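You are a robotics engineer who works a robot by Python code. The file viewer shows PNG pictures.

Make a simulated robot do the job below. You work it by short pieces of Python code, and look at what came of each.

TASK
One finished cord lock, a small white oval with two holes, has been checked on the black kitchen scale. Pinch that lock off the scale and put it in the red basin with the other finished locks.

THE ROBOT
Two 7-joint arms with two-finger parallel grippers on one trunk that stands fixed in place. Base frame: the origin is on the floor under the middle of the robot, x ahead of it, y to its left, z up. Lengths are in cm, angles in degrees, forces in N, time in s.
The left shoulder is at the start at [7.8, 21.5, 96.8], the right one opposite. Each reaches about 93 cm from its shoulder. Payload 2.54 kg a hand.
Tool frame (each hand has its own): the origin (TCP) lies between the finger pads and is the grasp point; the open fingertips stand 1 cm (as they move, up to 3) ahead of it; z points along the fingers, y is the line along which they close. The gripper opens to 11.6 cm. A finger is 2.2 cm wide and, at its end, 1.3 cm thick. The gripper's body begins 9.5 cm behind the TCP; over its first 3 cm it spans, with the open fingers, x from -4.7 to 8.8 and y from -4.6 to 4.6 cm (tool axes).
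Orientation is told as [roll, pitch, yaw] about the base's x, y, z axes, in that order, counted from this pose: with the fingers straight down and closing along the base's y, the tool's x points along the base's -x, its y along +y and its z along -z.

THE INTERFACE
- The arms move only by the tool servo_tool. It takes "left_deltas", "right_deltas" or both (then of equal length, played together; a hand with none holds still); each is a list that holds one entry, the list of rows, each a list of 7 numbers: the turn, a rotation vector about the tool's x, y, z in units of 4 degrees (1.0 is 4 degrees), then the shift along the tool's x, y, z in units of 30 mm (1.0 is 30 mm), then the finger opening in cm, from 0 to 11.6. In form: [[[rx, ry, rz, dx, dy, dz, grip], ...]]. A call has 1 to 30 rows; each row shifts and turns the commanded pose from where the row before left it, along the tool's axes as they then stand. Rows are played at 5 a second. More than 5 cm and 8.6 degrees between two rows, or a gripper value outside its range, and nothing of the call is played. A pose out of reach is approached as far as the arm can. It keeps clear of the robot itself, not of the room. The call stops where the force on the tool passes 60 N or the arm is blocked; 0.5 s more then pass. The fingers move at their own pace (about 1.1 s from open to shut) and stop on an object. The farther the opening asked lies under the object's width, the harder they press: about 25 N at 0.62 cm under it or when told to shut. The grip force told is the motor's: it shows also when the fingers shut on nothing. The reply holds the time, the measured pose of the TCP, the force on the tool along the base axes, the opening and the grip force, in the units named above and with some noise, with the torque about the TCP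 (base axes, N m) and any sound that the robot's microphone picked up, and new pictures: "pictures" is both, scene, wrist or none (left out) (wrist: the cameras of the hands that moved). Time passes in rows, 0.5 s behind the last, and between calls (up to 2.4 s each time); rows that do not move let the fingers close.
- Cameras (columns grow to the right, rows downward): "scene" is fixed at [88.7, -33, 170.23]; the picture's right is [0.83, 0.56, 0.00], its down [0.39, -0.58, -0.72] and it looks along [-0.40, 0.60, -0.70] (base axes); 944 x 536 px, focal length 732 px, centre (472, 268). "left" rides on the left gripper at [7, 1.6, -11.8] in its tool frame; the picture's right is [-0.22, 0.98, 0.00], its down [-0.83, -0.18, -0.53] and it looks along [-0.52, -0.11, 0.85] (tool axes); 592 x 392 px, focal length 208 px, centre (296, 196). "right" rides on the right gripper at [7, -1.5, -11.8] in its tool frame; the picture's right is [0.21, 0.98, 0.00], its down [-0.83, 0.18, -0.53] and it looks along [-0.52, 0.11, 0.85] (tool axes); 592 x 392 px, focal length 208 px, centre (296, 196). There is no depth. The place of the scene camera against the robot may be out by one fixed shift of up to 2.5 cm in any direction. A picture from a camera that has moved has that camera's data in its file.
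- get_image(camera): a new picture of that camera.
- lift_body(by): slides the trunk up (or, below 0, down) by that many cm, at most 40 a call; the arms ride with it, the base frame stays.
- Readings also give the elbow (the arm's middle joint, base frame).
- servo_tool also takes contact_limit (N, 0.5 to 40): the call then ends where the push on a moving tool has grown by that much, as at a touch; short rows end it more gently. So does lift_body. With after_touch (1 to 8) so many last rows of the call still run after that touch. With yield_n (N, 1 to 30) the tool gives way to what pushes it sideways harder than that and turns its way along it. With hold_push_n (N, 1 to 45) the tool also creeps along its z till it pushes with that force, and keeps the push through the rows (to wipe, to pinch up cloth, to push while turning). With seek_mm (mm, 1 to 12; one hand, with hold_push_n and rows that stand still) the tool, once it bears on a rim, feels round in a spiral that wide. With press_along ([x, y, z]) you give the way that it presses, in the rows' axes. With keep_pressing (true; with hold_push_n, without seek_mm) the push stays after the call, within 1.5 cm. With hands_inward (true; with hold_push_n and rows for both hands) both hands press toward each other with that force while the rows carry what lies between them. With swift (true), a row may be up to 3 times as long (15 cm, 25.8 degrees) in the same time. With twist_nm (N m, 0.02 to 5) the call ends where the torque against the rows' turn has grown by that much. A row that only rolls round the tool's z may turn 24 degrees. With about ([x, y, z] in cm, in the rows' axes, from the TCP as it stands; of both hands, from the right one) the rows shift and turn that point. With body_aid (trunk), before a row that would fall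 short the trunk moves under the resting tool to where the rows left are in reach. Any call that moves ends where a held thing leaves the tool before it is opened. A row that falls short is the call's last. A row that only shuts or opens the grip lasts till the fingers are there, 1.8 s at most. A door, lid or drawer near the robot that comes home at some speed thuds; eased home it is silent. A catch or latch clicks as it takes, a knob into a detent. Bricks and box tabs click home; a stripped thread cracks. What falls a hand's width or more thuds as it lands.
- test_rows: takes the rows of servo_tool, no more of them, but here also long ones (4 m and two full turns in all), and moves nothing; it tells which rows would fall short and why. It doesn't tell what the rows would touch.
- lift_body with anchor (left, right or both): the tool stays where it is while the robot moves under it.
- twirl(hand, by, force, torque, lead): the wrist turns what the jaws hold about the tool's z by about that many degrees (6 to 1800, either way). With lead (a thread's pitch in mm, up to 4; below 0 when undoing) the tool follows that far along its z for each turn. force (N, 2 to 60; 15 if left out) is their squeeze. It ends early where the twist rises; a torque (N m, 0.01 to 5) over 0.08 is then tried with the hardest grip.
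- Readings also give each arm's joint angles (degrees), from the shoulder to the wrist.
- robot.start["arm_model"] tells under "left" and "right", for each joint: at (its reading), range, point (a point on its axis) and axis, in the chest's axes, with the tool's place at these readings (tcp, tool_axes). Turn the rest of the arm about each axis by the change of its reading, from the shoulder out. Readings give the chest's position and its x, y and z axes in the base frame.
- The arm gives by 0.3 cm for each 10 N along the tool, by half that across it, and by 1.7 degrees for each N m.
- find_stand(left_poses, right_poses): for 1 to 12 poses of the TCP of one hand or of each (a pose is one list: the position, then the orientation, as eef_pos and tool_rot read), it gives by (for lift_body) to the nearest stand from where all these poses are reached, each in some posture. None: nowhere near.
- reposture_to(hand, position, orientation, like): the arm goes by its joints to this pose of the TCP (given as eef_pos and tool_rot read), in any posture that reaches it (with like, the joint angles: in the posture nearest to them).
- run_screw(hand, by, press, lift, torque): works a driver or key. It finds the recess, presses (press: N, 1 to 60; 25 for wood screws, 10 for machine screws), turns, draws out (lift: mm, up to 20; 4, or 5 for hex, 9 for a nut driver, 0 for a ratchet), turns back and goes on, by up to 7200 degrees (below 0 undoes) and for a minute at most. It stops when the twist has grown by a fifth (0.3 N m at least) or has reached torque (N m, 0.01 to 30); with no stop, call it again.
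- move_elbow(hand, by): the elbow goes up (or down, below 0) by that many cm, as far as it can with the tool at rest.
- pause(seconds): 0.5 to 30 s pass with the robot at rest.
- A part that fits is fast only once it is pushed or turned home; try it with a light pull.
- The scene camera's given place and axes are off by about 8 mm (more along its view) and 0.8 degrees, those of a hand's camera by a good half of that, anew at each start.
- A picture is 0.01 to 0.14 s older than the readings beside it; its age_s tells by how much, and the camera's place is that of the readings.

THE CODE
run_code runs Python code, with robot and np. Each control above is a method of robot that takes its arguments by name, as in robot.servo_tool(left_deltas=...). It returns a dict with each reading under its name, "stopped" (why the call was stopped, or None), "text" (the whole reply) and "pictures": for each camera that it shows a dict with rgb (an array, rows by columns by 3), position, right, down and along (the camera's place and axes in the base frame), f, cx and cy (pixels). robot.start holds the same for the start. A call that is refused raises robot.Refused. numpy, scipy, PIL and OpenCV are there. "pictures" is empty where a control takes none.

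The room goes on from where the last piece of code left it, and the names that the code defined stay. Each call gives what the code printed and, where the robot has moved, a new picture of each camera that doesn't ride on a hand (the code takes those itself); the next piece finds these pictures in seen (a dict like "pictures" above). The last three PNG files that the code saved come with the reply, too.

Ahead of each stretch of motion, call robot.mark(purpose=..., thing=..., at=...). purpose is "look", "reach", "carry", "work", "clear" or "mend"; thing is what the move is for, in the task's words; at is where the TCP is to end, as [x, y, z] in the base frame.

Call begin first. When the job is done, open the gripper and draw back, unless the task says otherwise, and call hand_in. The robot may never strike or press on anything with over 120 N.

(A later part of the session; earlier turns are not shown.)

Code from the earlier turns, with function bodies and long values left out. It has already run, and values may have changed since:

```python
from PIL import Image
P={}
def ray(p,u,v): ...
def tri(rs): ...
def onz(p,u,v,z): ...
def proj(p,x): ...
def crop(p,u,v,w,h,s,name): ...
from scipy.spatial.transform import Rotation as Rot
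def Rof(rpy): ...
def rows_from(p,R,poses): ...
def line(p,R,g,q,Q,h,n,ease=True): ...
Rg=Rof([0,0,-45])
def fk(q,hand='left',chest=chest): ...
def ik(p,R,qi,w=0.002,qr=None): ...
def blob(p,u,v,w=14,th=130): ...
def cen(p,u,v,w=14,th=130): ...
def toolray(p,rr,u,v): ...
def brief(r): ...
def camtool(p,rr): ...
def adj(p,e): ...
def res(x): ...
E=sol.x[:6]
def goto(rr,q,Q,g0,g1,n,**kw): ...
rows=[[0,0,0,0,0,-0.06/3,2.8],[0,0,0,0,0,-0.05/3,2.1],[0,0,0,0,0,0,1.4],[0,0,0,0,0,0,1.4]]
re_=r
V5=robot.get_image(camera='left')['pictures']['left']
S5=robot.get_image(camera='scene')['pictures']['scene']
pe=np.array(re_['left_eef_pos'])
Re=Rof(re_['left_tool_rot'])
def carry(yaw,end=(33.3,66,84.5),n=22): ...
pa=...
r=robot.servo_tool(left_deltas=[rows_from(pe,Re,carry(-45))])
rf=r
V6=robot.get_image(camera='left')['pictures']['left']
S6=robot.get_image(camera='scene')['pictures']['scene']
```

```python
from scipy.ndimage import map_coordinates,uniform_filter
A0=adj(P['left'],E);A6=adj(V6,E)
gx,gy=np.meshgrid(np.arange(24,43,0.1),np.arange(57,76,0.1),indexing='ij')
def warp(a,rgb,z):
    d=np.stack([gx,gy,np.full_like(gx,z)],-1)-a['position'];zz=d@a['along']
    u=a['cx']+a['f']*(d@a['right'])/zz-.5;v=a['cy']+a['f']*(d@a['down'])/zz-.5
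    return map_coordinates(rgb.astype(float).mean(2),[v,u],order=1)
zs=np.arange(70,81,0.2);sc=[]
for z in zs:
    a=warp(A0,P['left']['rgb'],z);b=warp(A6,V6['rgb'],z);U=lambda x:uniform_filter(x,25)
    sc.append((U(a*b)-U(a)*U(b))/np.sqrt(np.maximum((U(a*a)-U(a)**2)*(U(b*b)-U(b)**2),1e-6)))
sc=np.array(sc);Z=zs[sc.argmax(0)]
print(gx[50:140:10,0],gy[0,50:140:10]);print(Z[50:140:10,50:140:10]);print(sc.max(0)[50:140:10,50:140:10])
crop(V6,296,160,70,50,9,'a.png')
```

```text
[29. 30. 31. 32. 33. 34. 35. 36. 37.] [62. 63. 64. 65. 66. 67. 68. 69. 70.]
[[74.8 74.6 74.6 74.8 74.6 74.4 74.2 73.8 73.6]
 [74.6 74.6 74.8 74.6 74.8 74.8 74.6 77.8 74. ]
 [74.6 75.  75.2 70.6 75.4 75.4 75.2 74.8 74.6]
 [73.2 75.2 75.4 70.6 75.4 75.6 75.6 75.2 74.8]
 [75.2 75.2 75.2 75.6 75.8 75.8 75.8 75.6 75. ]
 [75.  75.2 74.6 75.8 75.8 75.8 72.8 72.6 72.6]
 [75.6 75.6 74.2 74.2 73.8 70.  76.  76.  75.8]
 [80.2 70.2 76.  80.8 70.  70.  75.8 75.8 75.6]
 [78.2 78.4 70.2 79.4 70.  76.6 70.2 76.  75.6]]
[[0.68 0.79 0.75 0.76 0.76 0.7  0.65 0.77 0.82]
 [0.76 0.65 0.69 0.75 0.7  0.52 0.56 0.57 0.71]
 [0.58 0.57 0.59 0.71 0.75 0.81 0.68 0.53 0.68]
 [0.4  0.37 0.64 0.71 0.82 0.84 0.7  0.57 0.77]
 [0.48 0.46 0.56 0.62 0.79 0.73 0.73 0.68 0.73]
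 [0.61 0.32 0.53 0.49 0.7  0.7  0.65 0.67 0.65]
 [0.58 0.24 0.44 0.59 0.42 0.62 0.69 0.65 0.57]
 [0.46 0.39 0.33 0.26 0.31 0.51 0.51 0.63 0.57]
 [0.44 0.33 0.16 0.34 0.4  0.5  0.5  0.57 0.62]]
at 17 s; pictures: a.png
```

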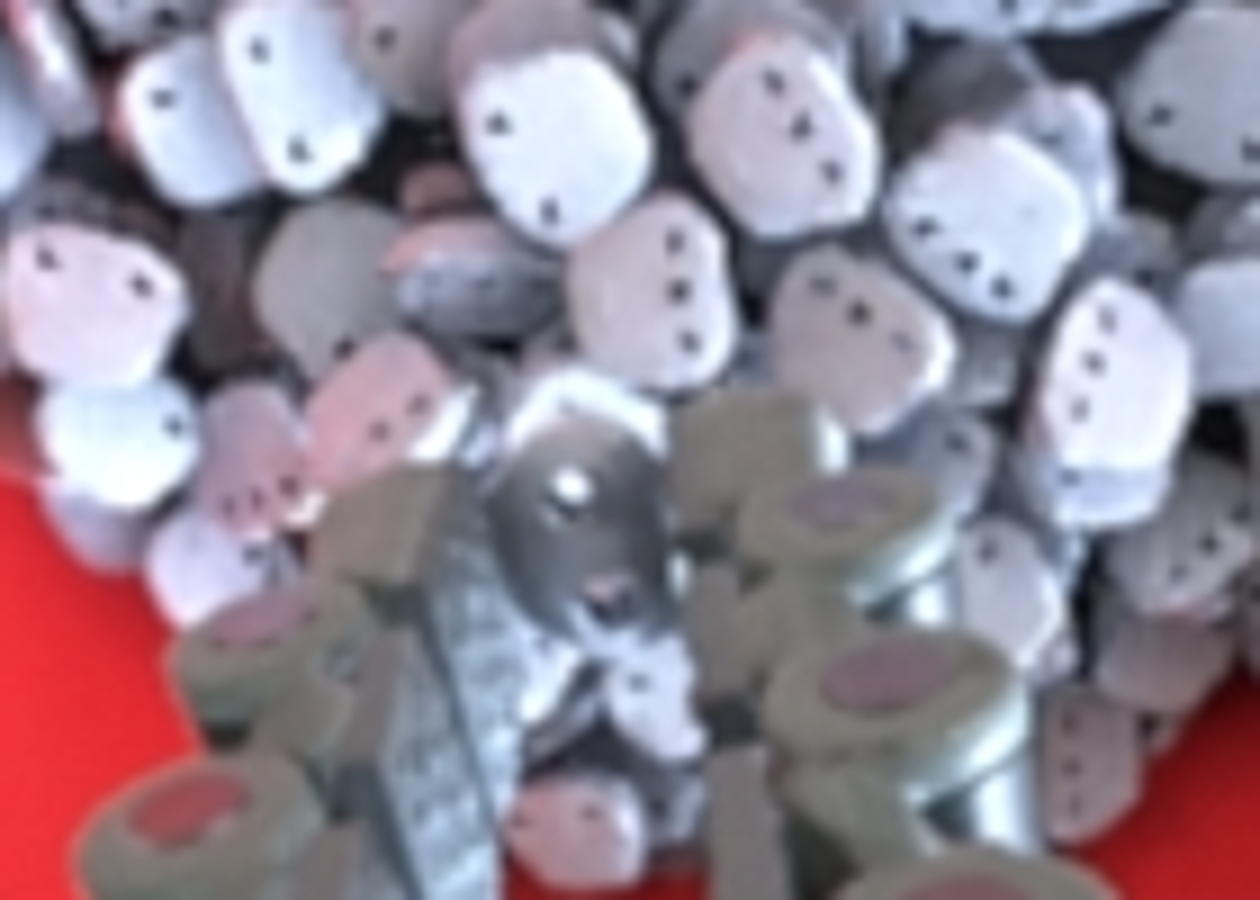

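```python
robot.mark(purpose='carry',thing='the cord lock, to the red basin',at=[33,66,79.3])
r=goto(rf,[33,66,79.3],Rg,1.4,1.4,8,contact_limit=2.5);rg_=r;print(r['text'])
V7=robot.get_image(camera='left')['pictures']['left']
crop(V7,296,160,70,50,9,'a.png')
S7=robot.get_image(camera='scene')['pictures']['scene'];crop(S7,520,205,80,60,7,'b.png')
```

```text
clock: 19.3
left_eef_pos: [33.09, 66.0, 79.31]
left_tool_rot: [0.2, -0.1, -45.0]
left_contact_force: [-1.2, 0.3, -0.4]
left_torque: [-0.02, 0.01, -0.03]
left_grip_width: 1.64
left_grip_force: 5.2
left_joint angles: [101.0, 104.3, -88.4, 90.5, 87.4, -102.0, -59.1]
left_elbow: [1.23, 55.89, 95.63]
right_eef_pos: [39.92, 7.67, 104.66]
right_tool_rot: [0.1, 0.0, 0.1]
right_contact_force: [-0.5, -0.3, -0.2]
right_torque: [0.0, 0.01, -0.01]
right_grip_width: 11.6
right_grip_force: 0.0
right_joint angles: [126.5, 7.9, -80.1, 84.9, 126.1, -105.7, 85.2]
right_elbow: [35.81, -24.4, 118.08]
left joints allow a turn about the tool's z of: [110.0, -230.0]
trunk travel left (down, up): [-20.5, 8.4]
chest position: [4.71, -0.07, 96.84]
chest axes: [[1.0, 0.0, 0.0], [0.0, 1.0, 0.0], [0.0, 0.0, 1.0]]
at 20 s; pictures: scene, a.png, b.png
```

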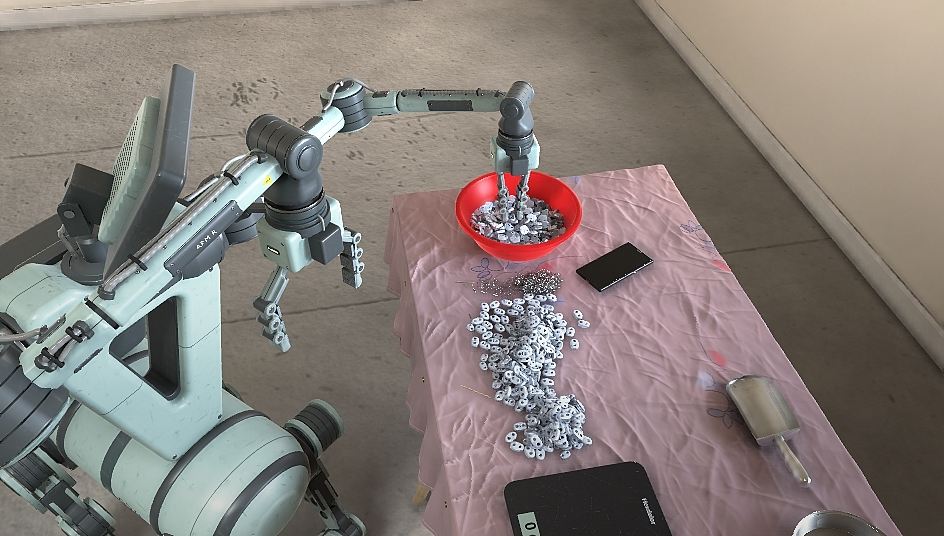

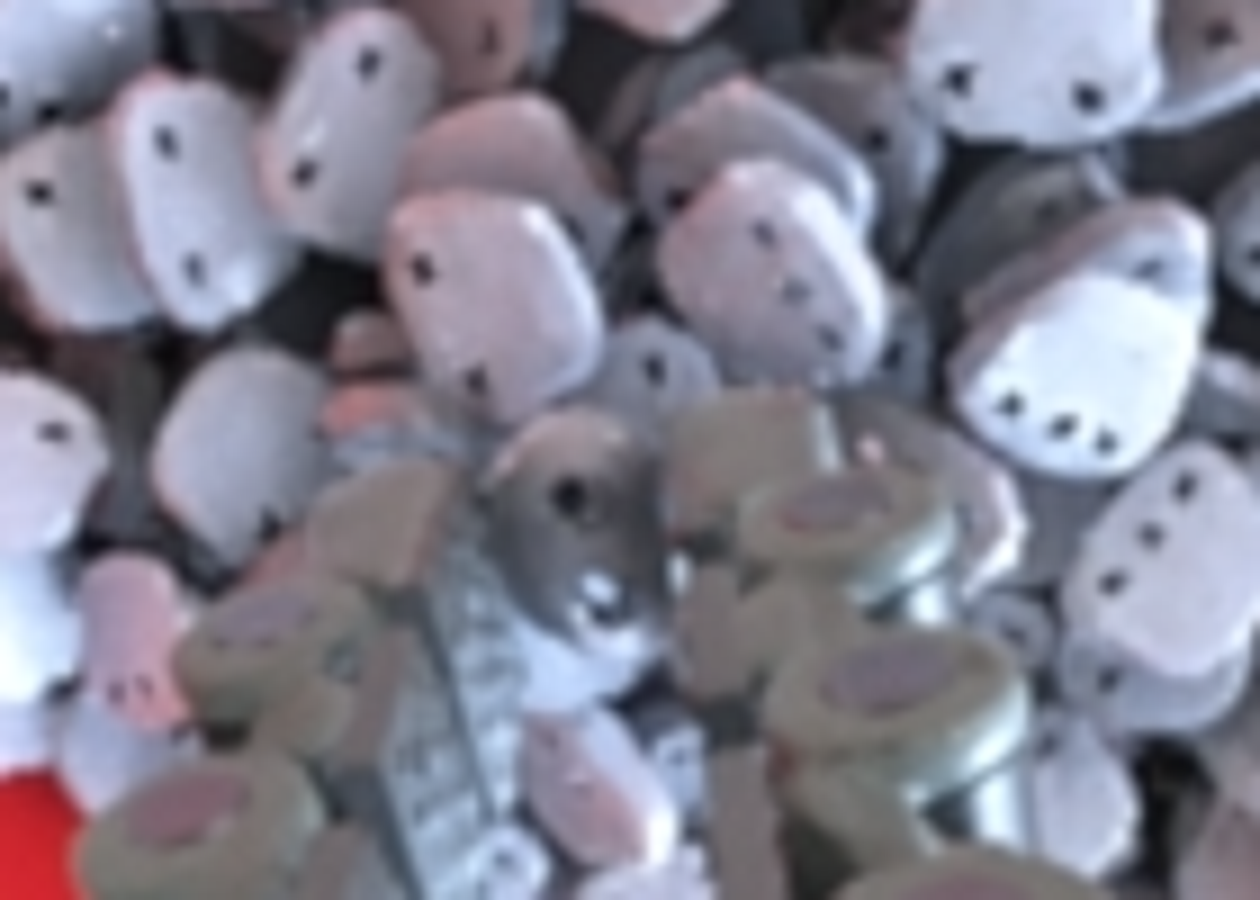

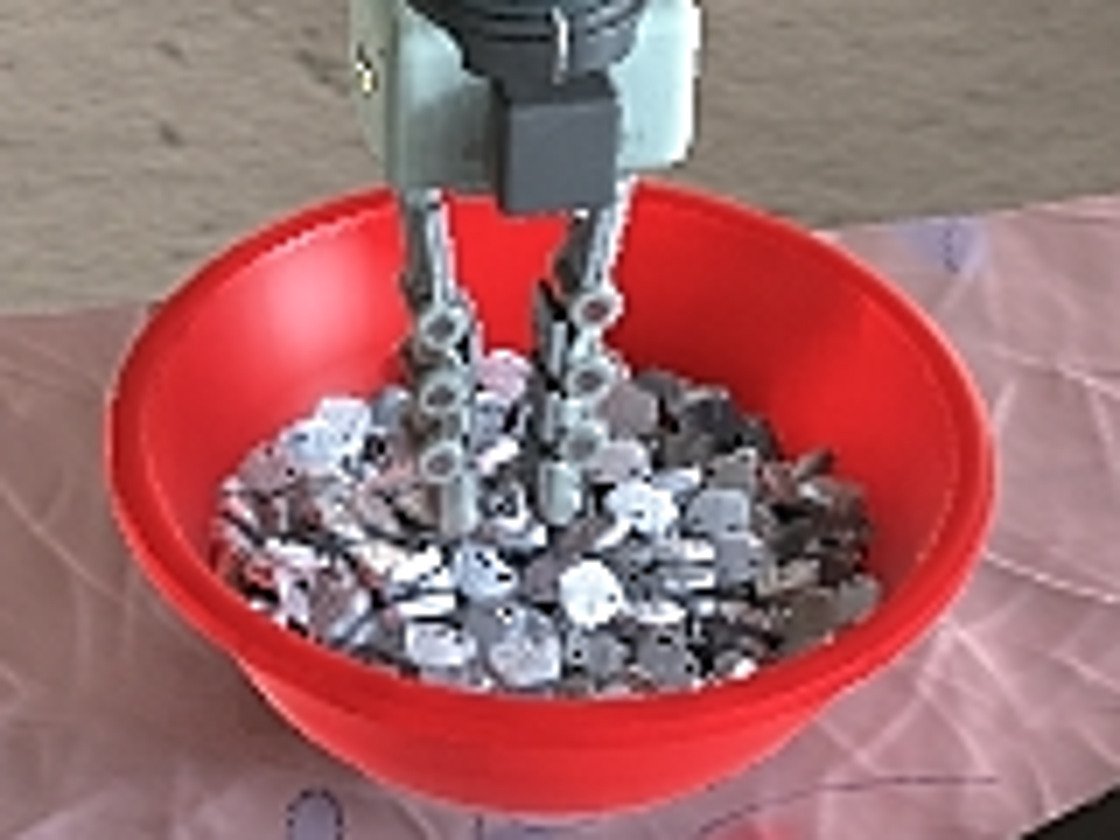

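```python
pg=np.array(rg_['left_eef_pos']);Rq=Rof(rg_['left_tool_rot'])
end=[33,64,93]
path=[(pg,Rq,g) for g in(1.9,2.4,3.0,3.2,3.2)]+line(pg,Rq,3.2,end,Rq,8,8)
rows=rows_from(pg,Rq,path)
tt=robot.test_rows(left_deltas=[rows])['text'];print(tt)
if 'would fall short' not in tt:
    robot.mark(purpose='clear',thing='the cord lock in the red basin',at=end)
    r=robot.servo_tool(left_deltas=[rows]);print(r['text'])
    V8=robot.get_image(camera='left')['pictures']['left']
    u,v=proj(adj(V8,E),[33.1,66,76]);print(u,v)
    crop(V8,int(u),int(v),70,55,8,'a.png')
    S8=robot.get_image(camera='scene')['pictures']['scene'];crop(S8,520,215,80,60,7,'b.png')
    Image.fromarray(V8['rgb']).resize((1184,784),Image.LANCZOS).save('c.png')
```

```text
every row is in reach
clock: 23.2
left_eef_pos: [33.32, 64.24, 92.85]
left_tool_rot: [0.0, -0.3, -45.0]
left_contact_force: [-0.3, -0.3, 0.4]
left_torque: [0.03, -0.04, 0.01]
left_grip_width: 7.97
left_grip_force: 0.1
left_joint angles: [56.3, 101.9, -31.8, 85.4, 95.3, -115.3, -56.8]
left_elbow: [3.73, 55.95, 101.79]
right_eef_pos: [39.92, 7.66, 104.67]
right_tool_rot: [0.0, 0.0, 0.1]
right_contact_force: [0.6, 1.0, 0.3]
right_torque: [0.02, 0.0, 0.0]
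right_grip_width: 11.6
right_grip_force: 0.0
right_joint angles: [126.5, 7.9, -80.1, 84.8, 126.1, -105.7, 85.2]
right_elbow: [35.81, -24.4, 118.08]
left joints allow a turn about the tool's z of: [110.0, -230.0]
trunk travel left (down, up): [-20.5, 8.4]
chest position: [4.71, -0.07, 96.84]
chest axes: [[1.0, 0.0, 0.0], [0.0, 1.0, 0.0], [0.0, 0.0, 1.0]]
302.04881077318305 109.78244662787321
at 23 s; pictures: scene, a.png, b.png, c.png
```

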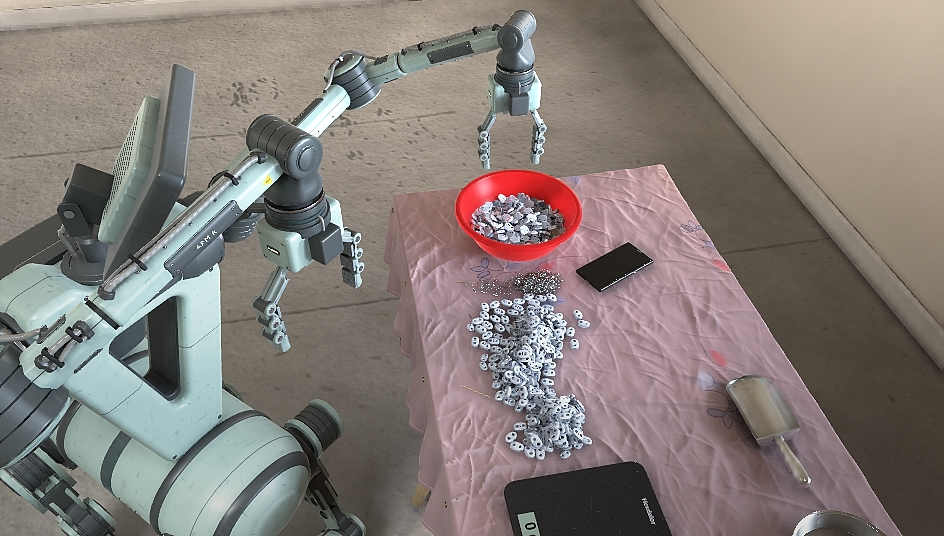

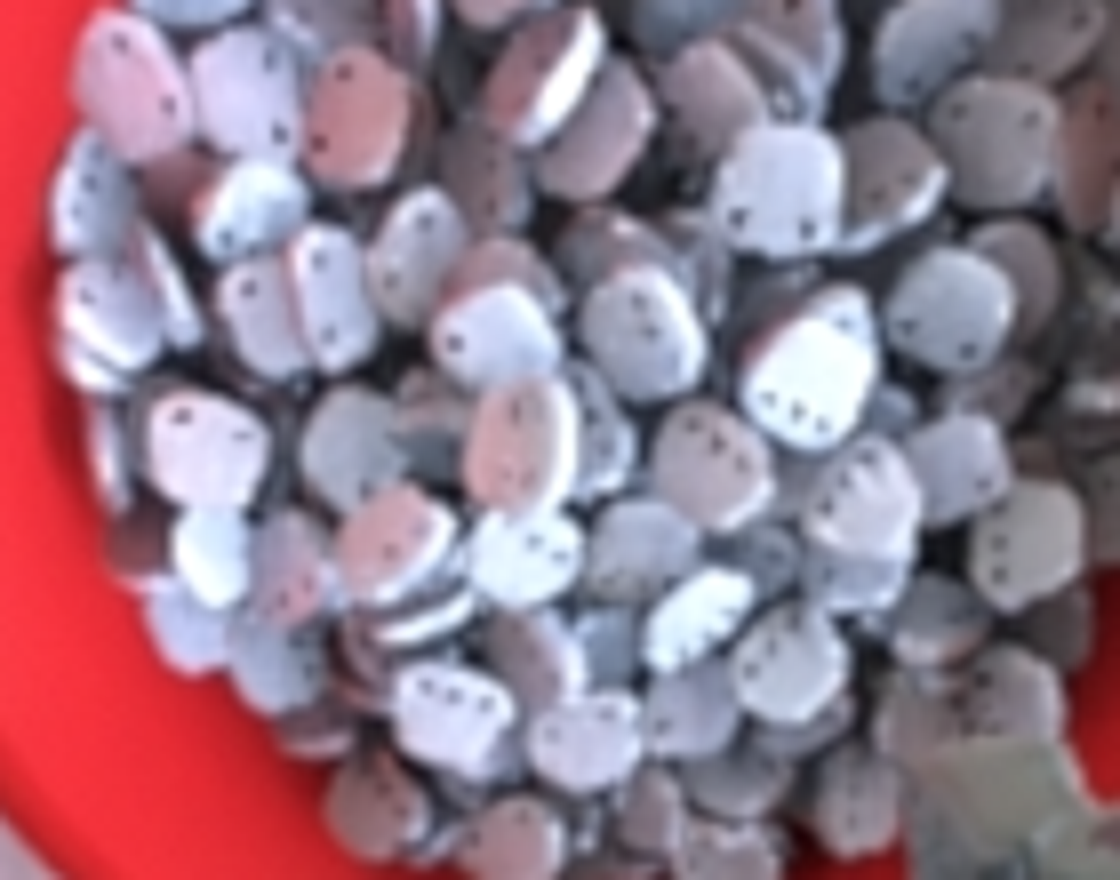

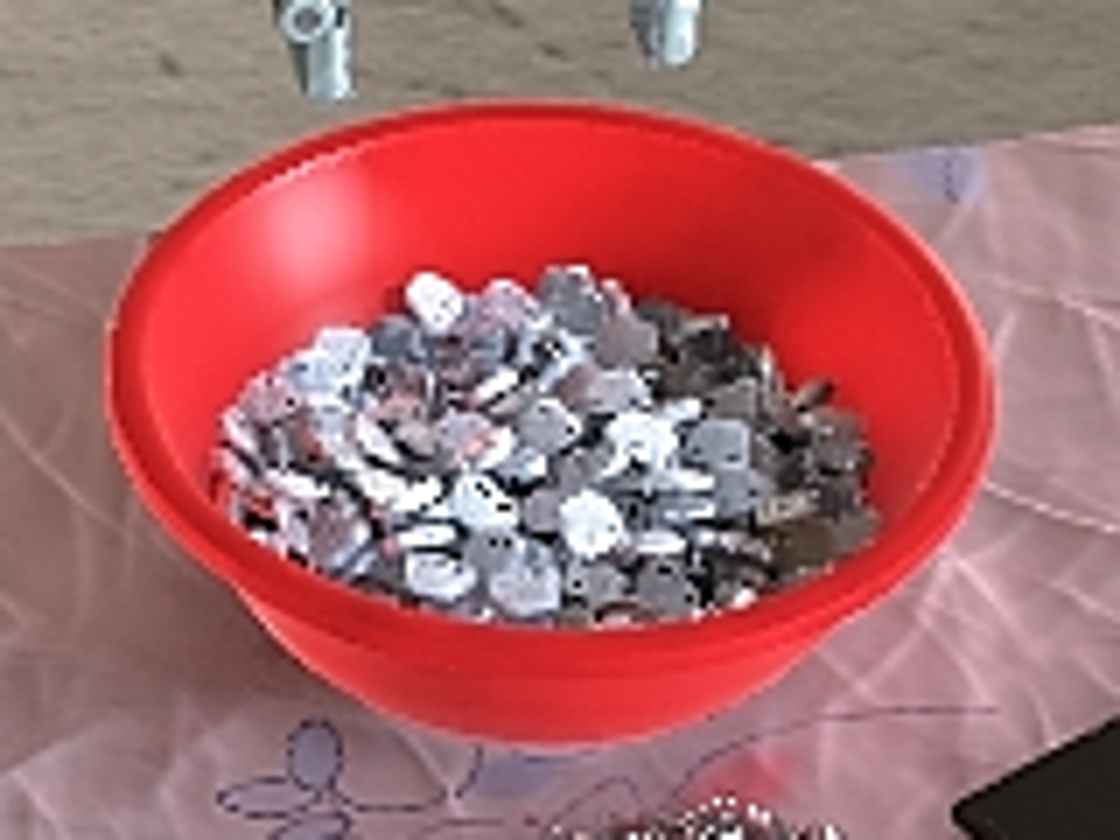

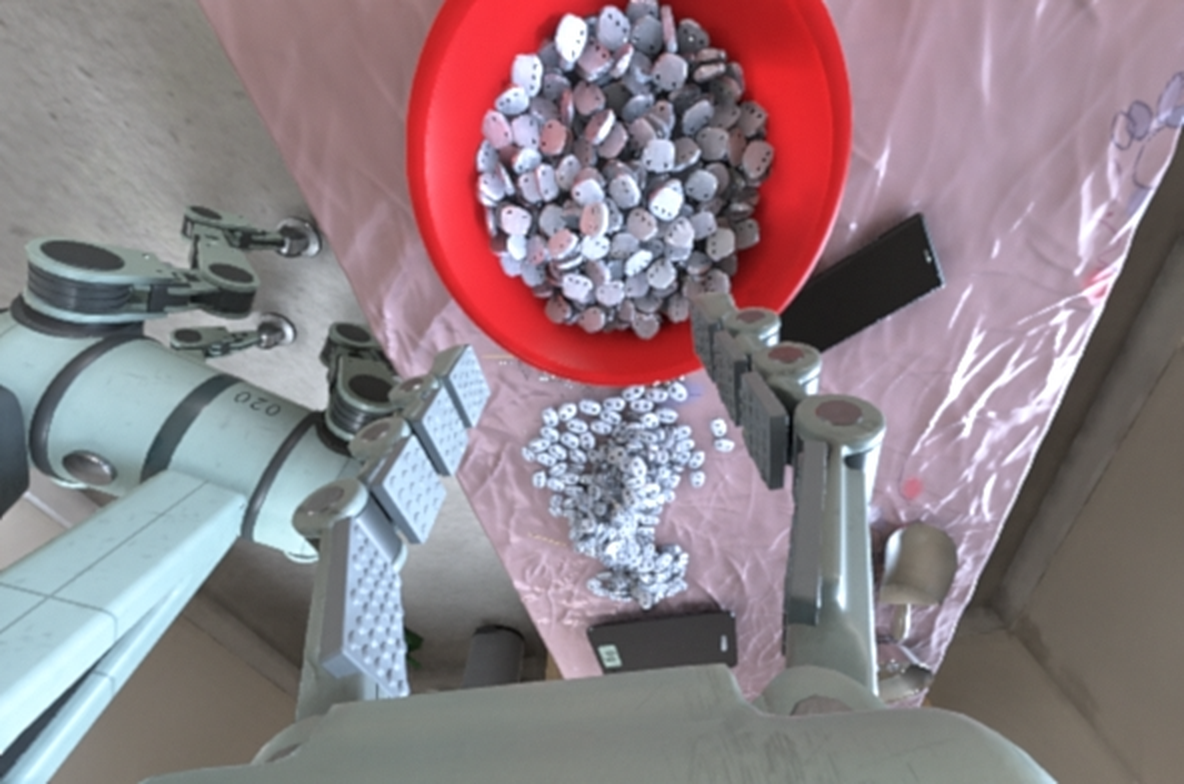

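Request:
hand_in()

```text
Handed in.
```

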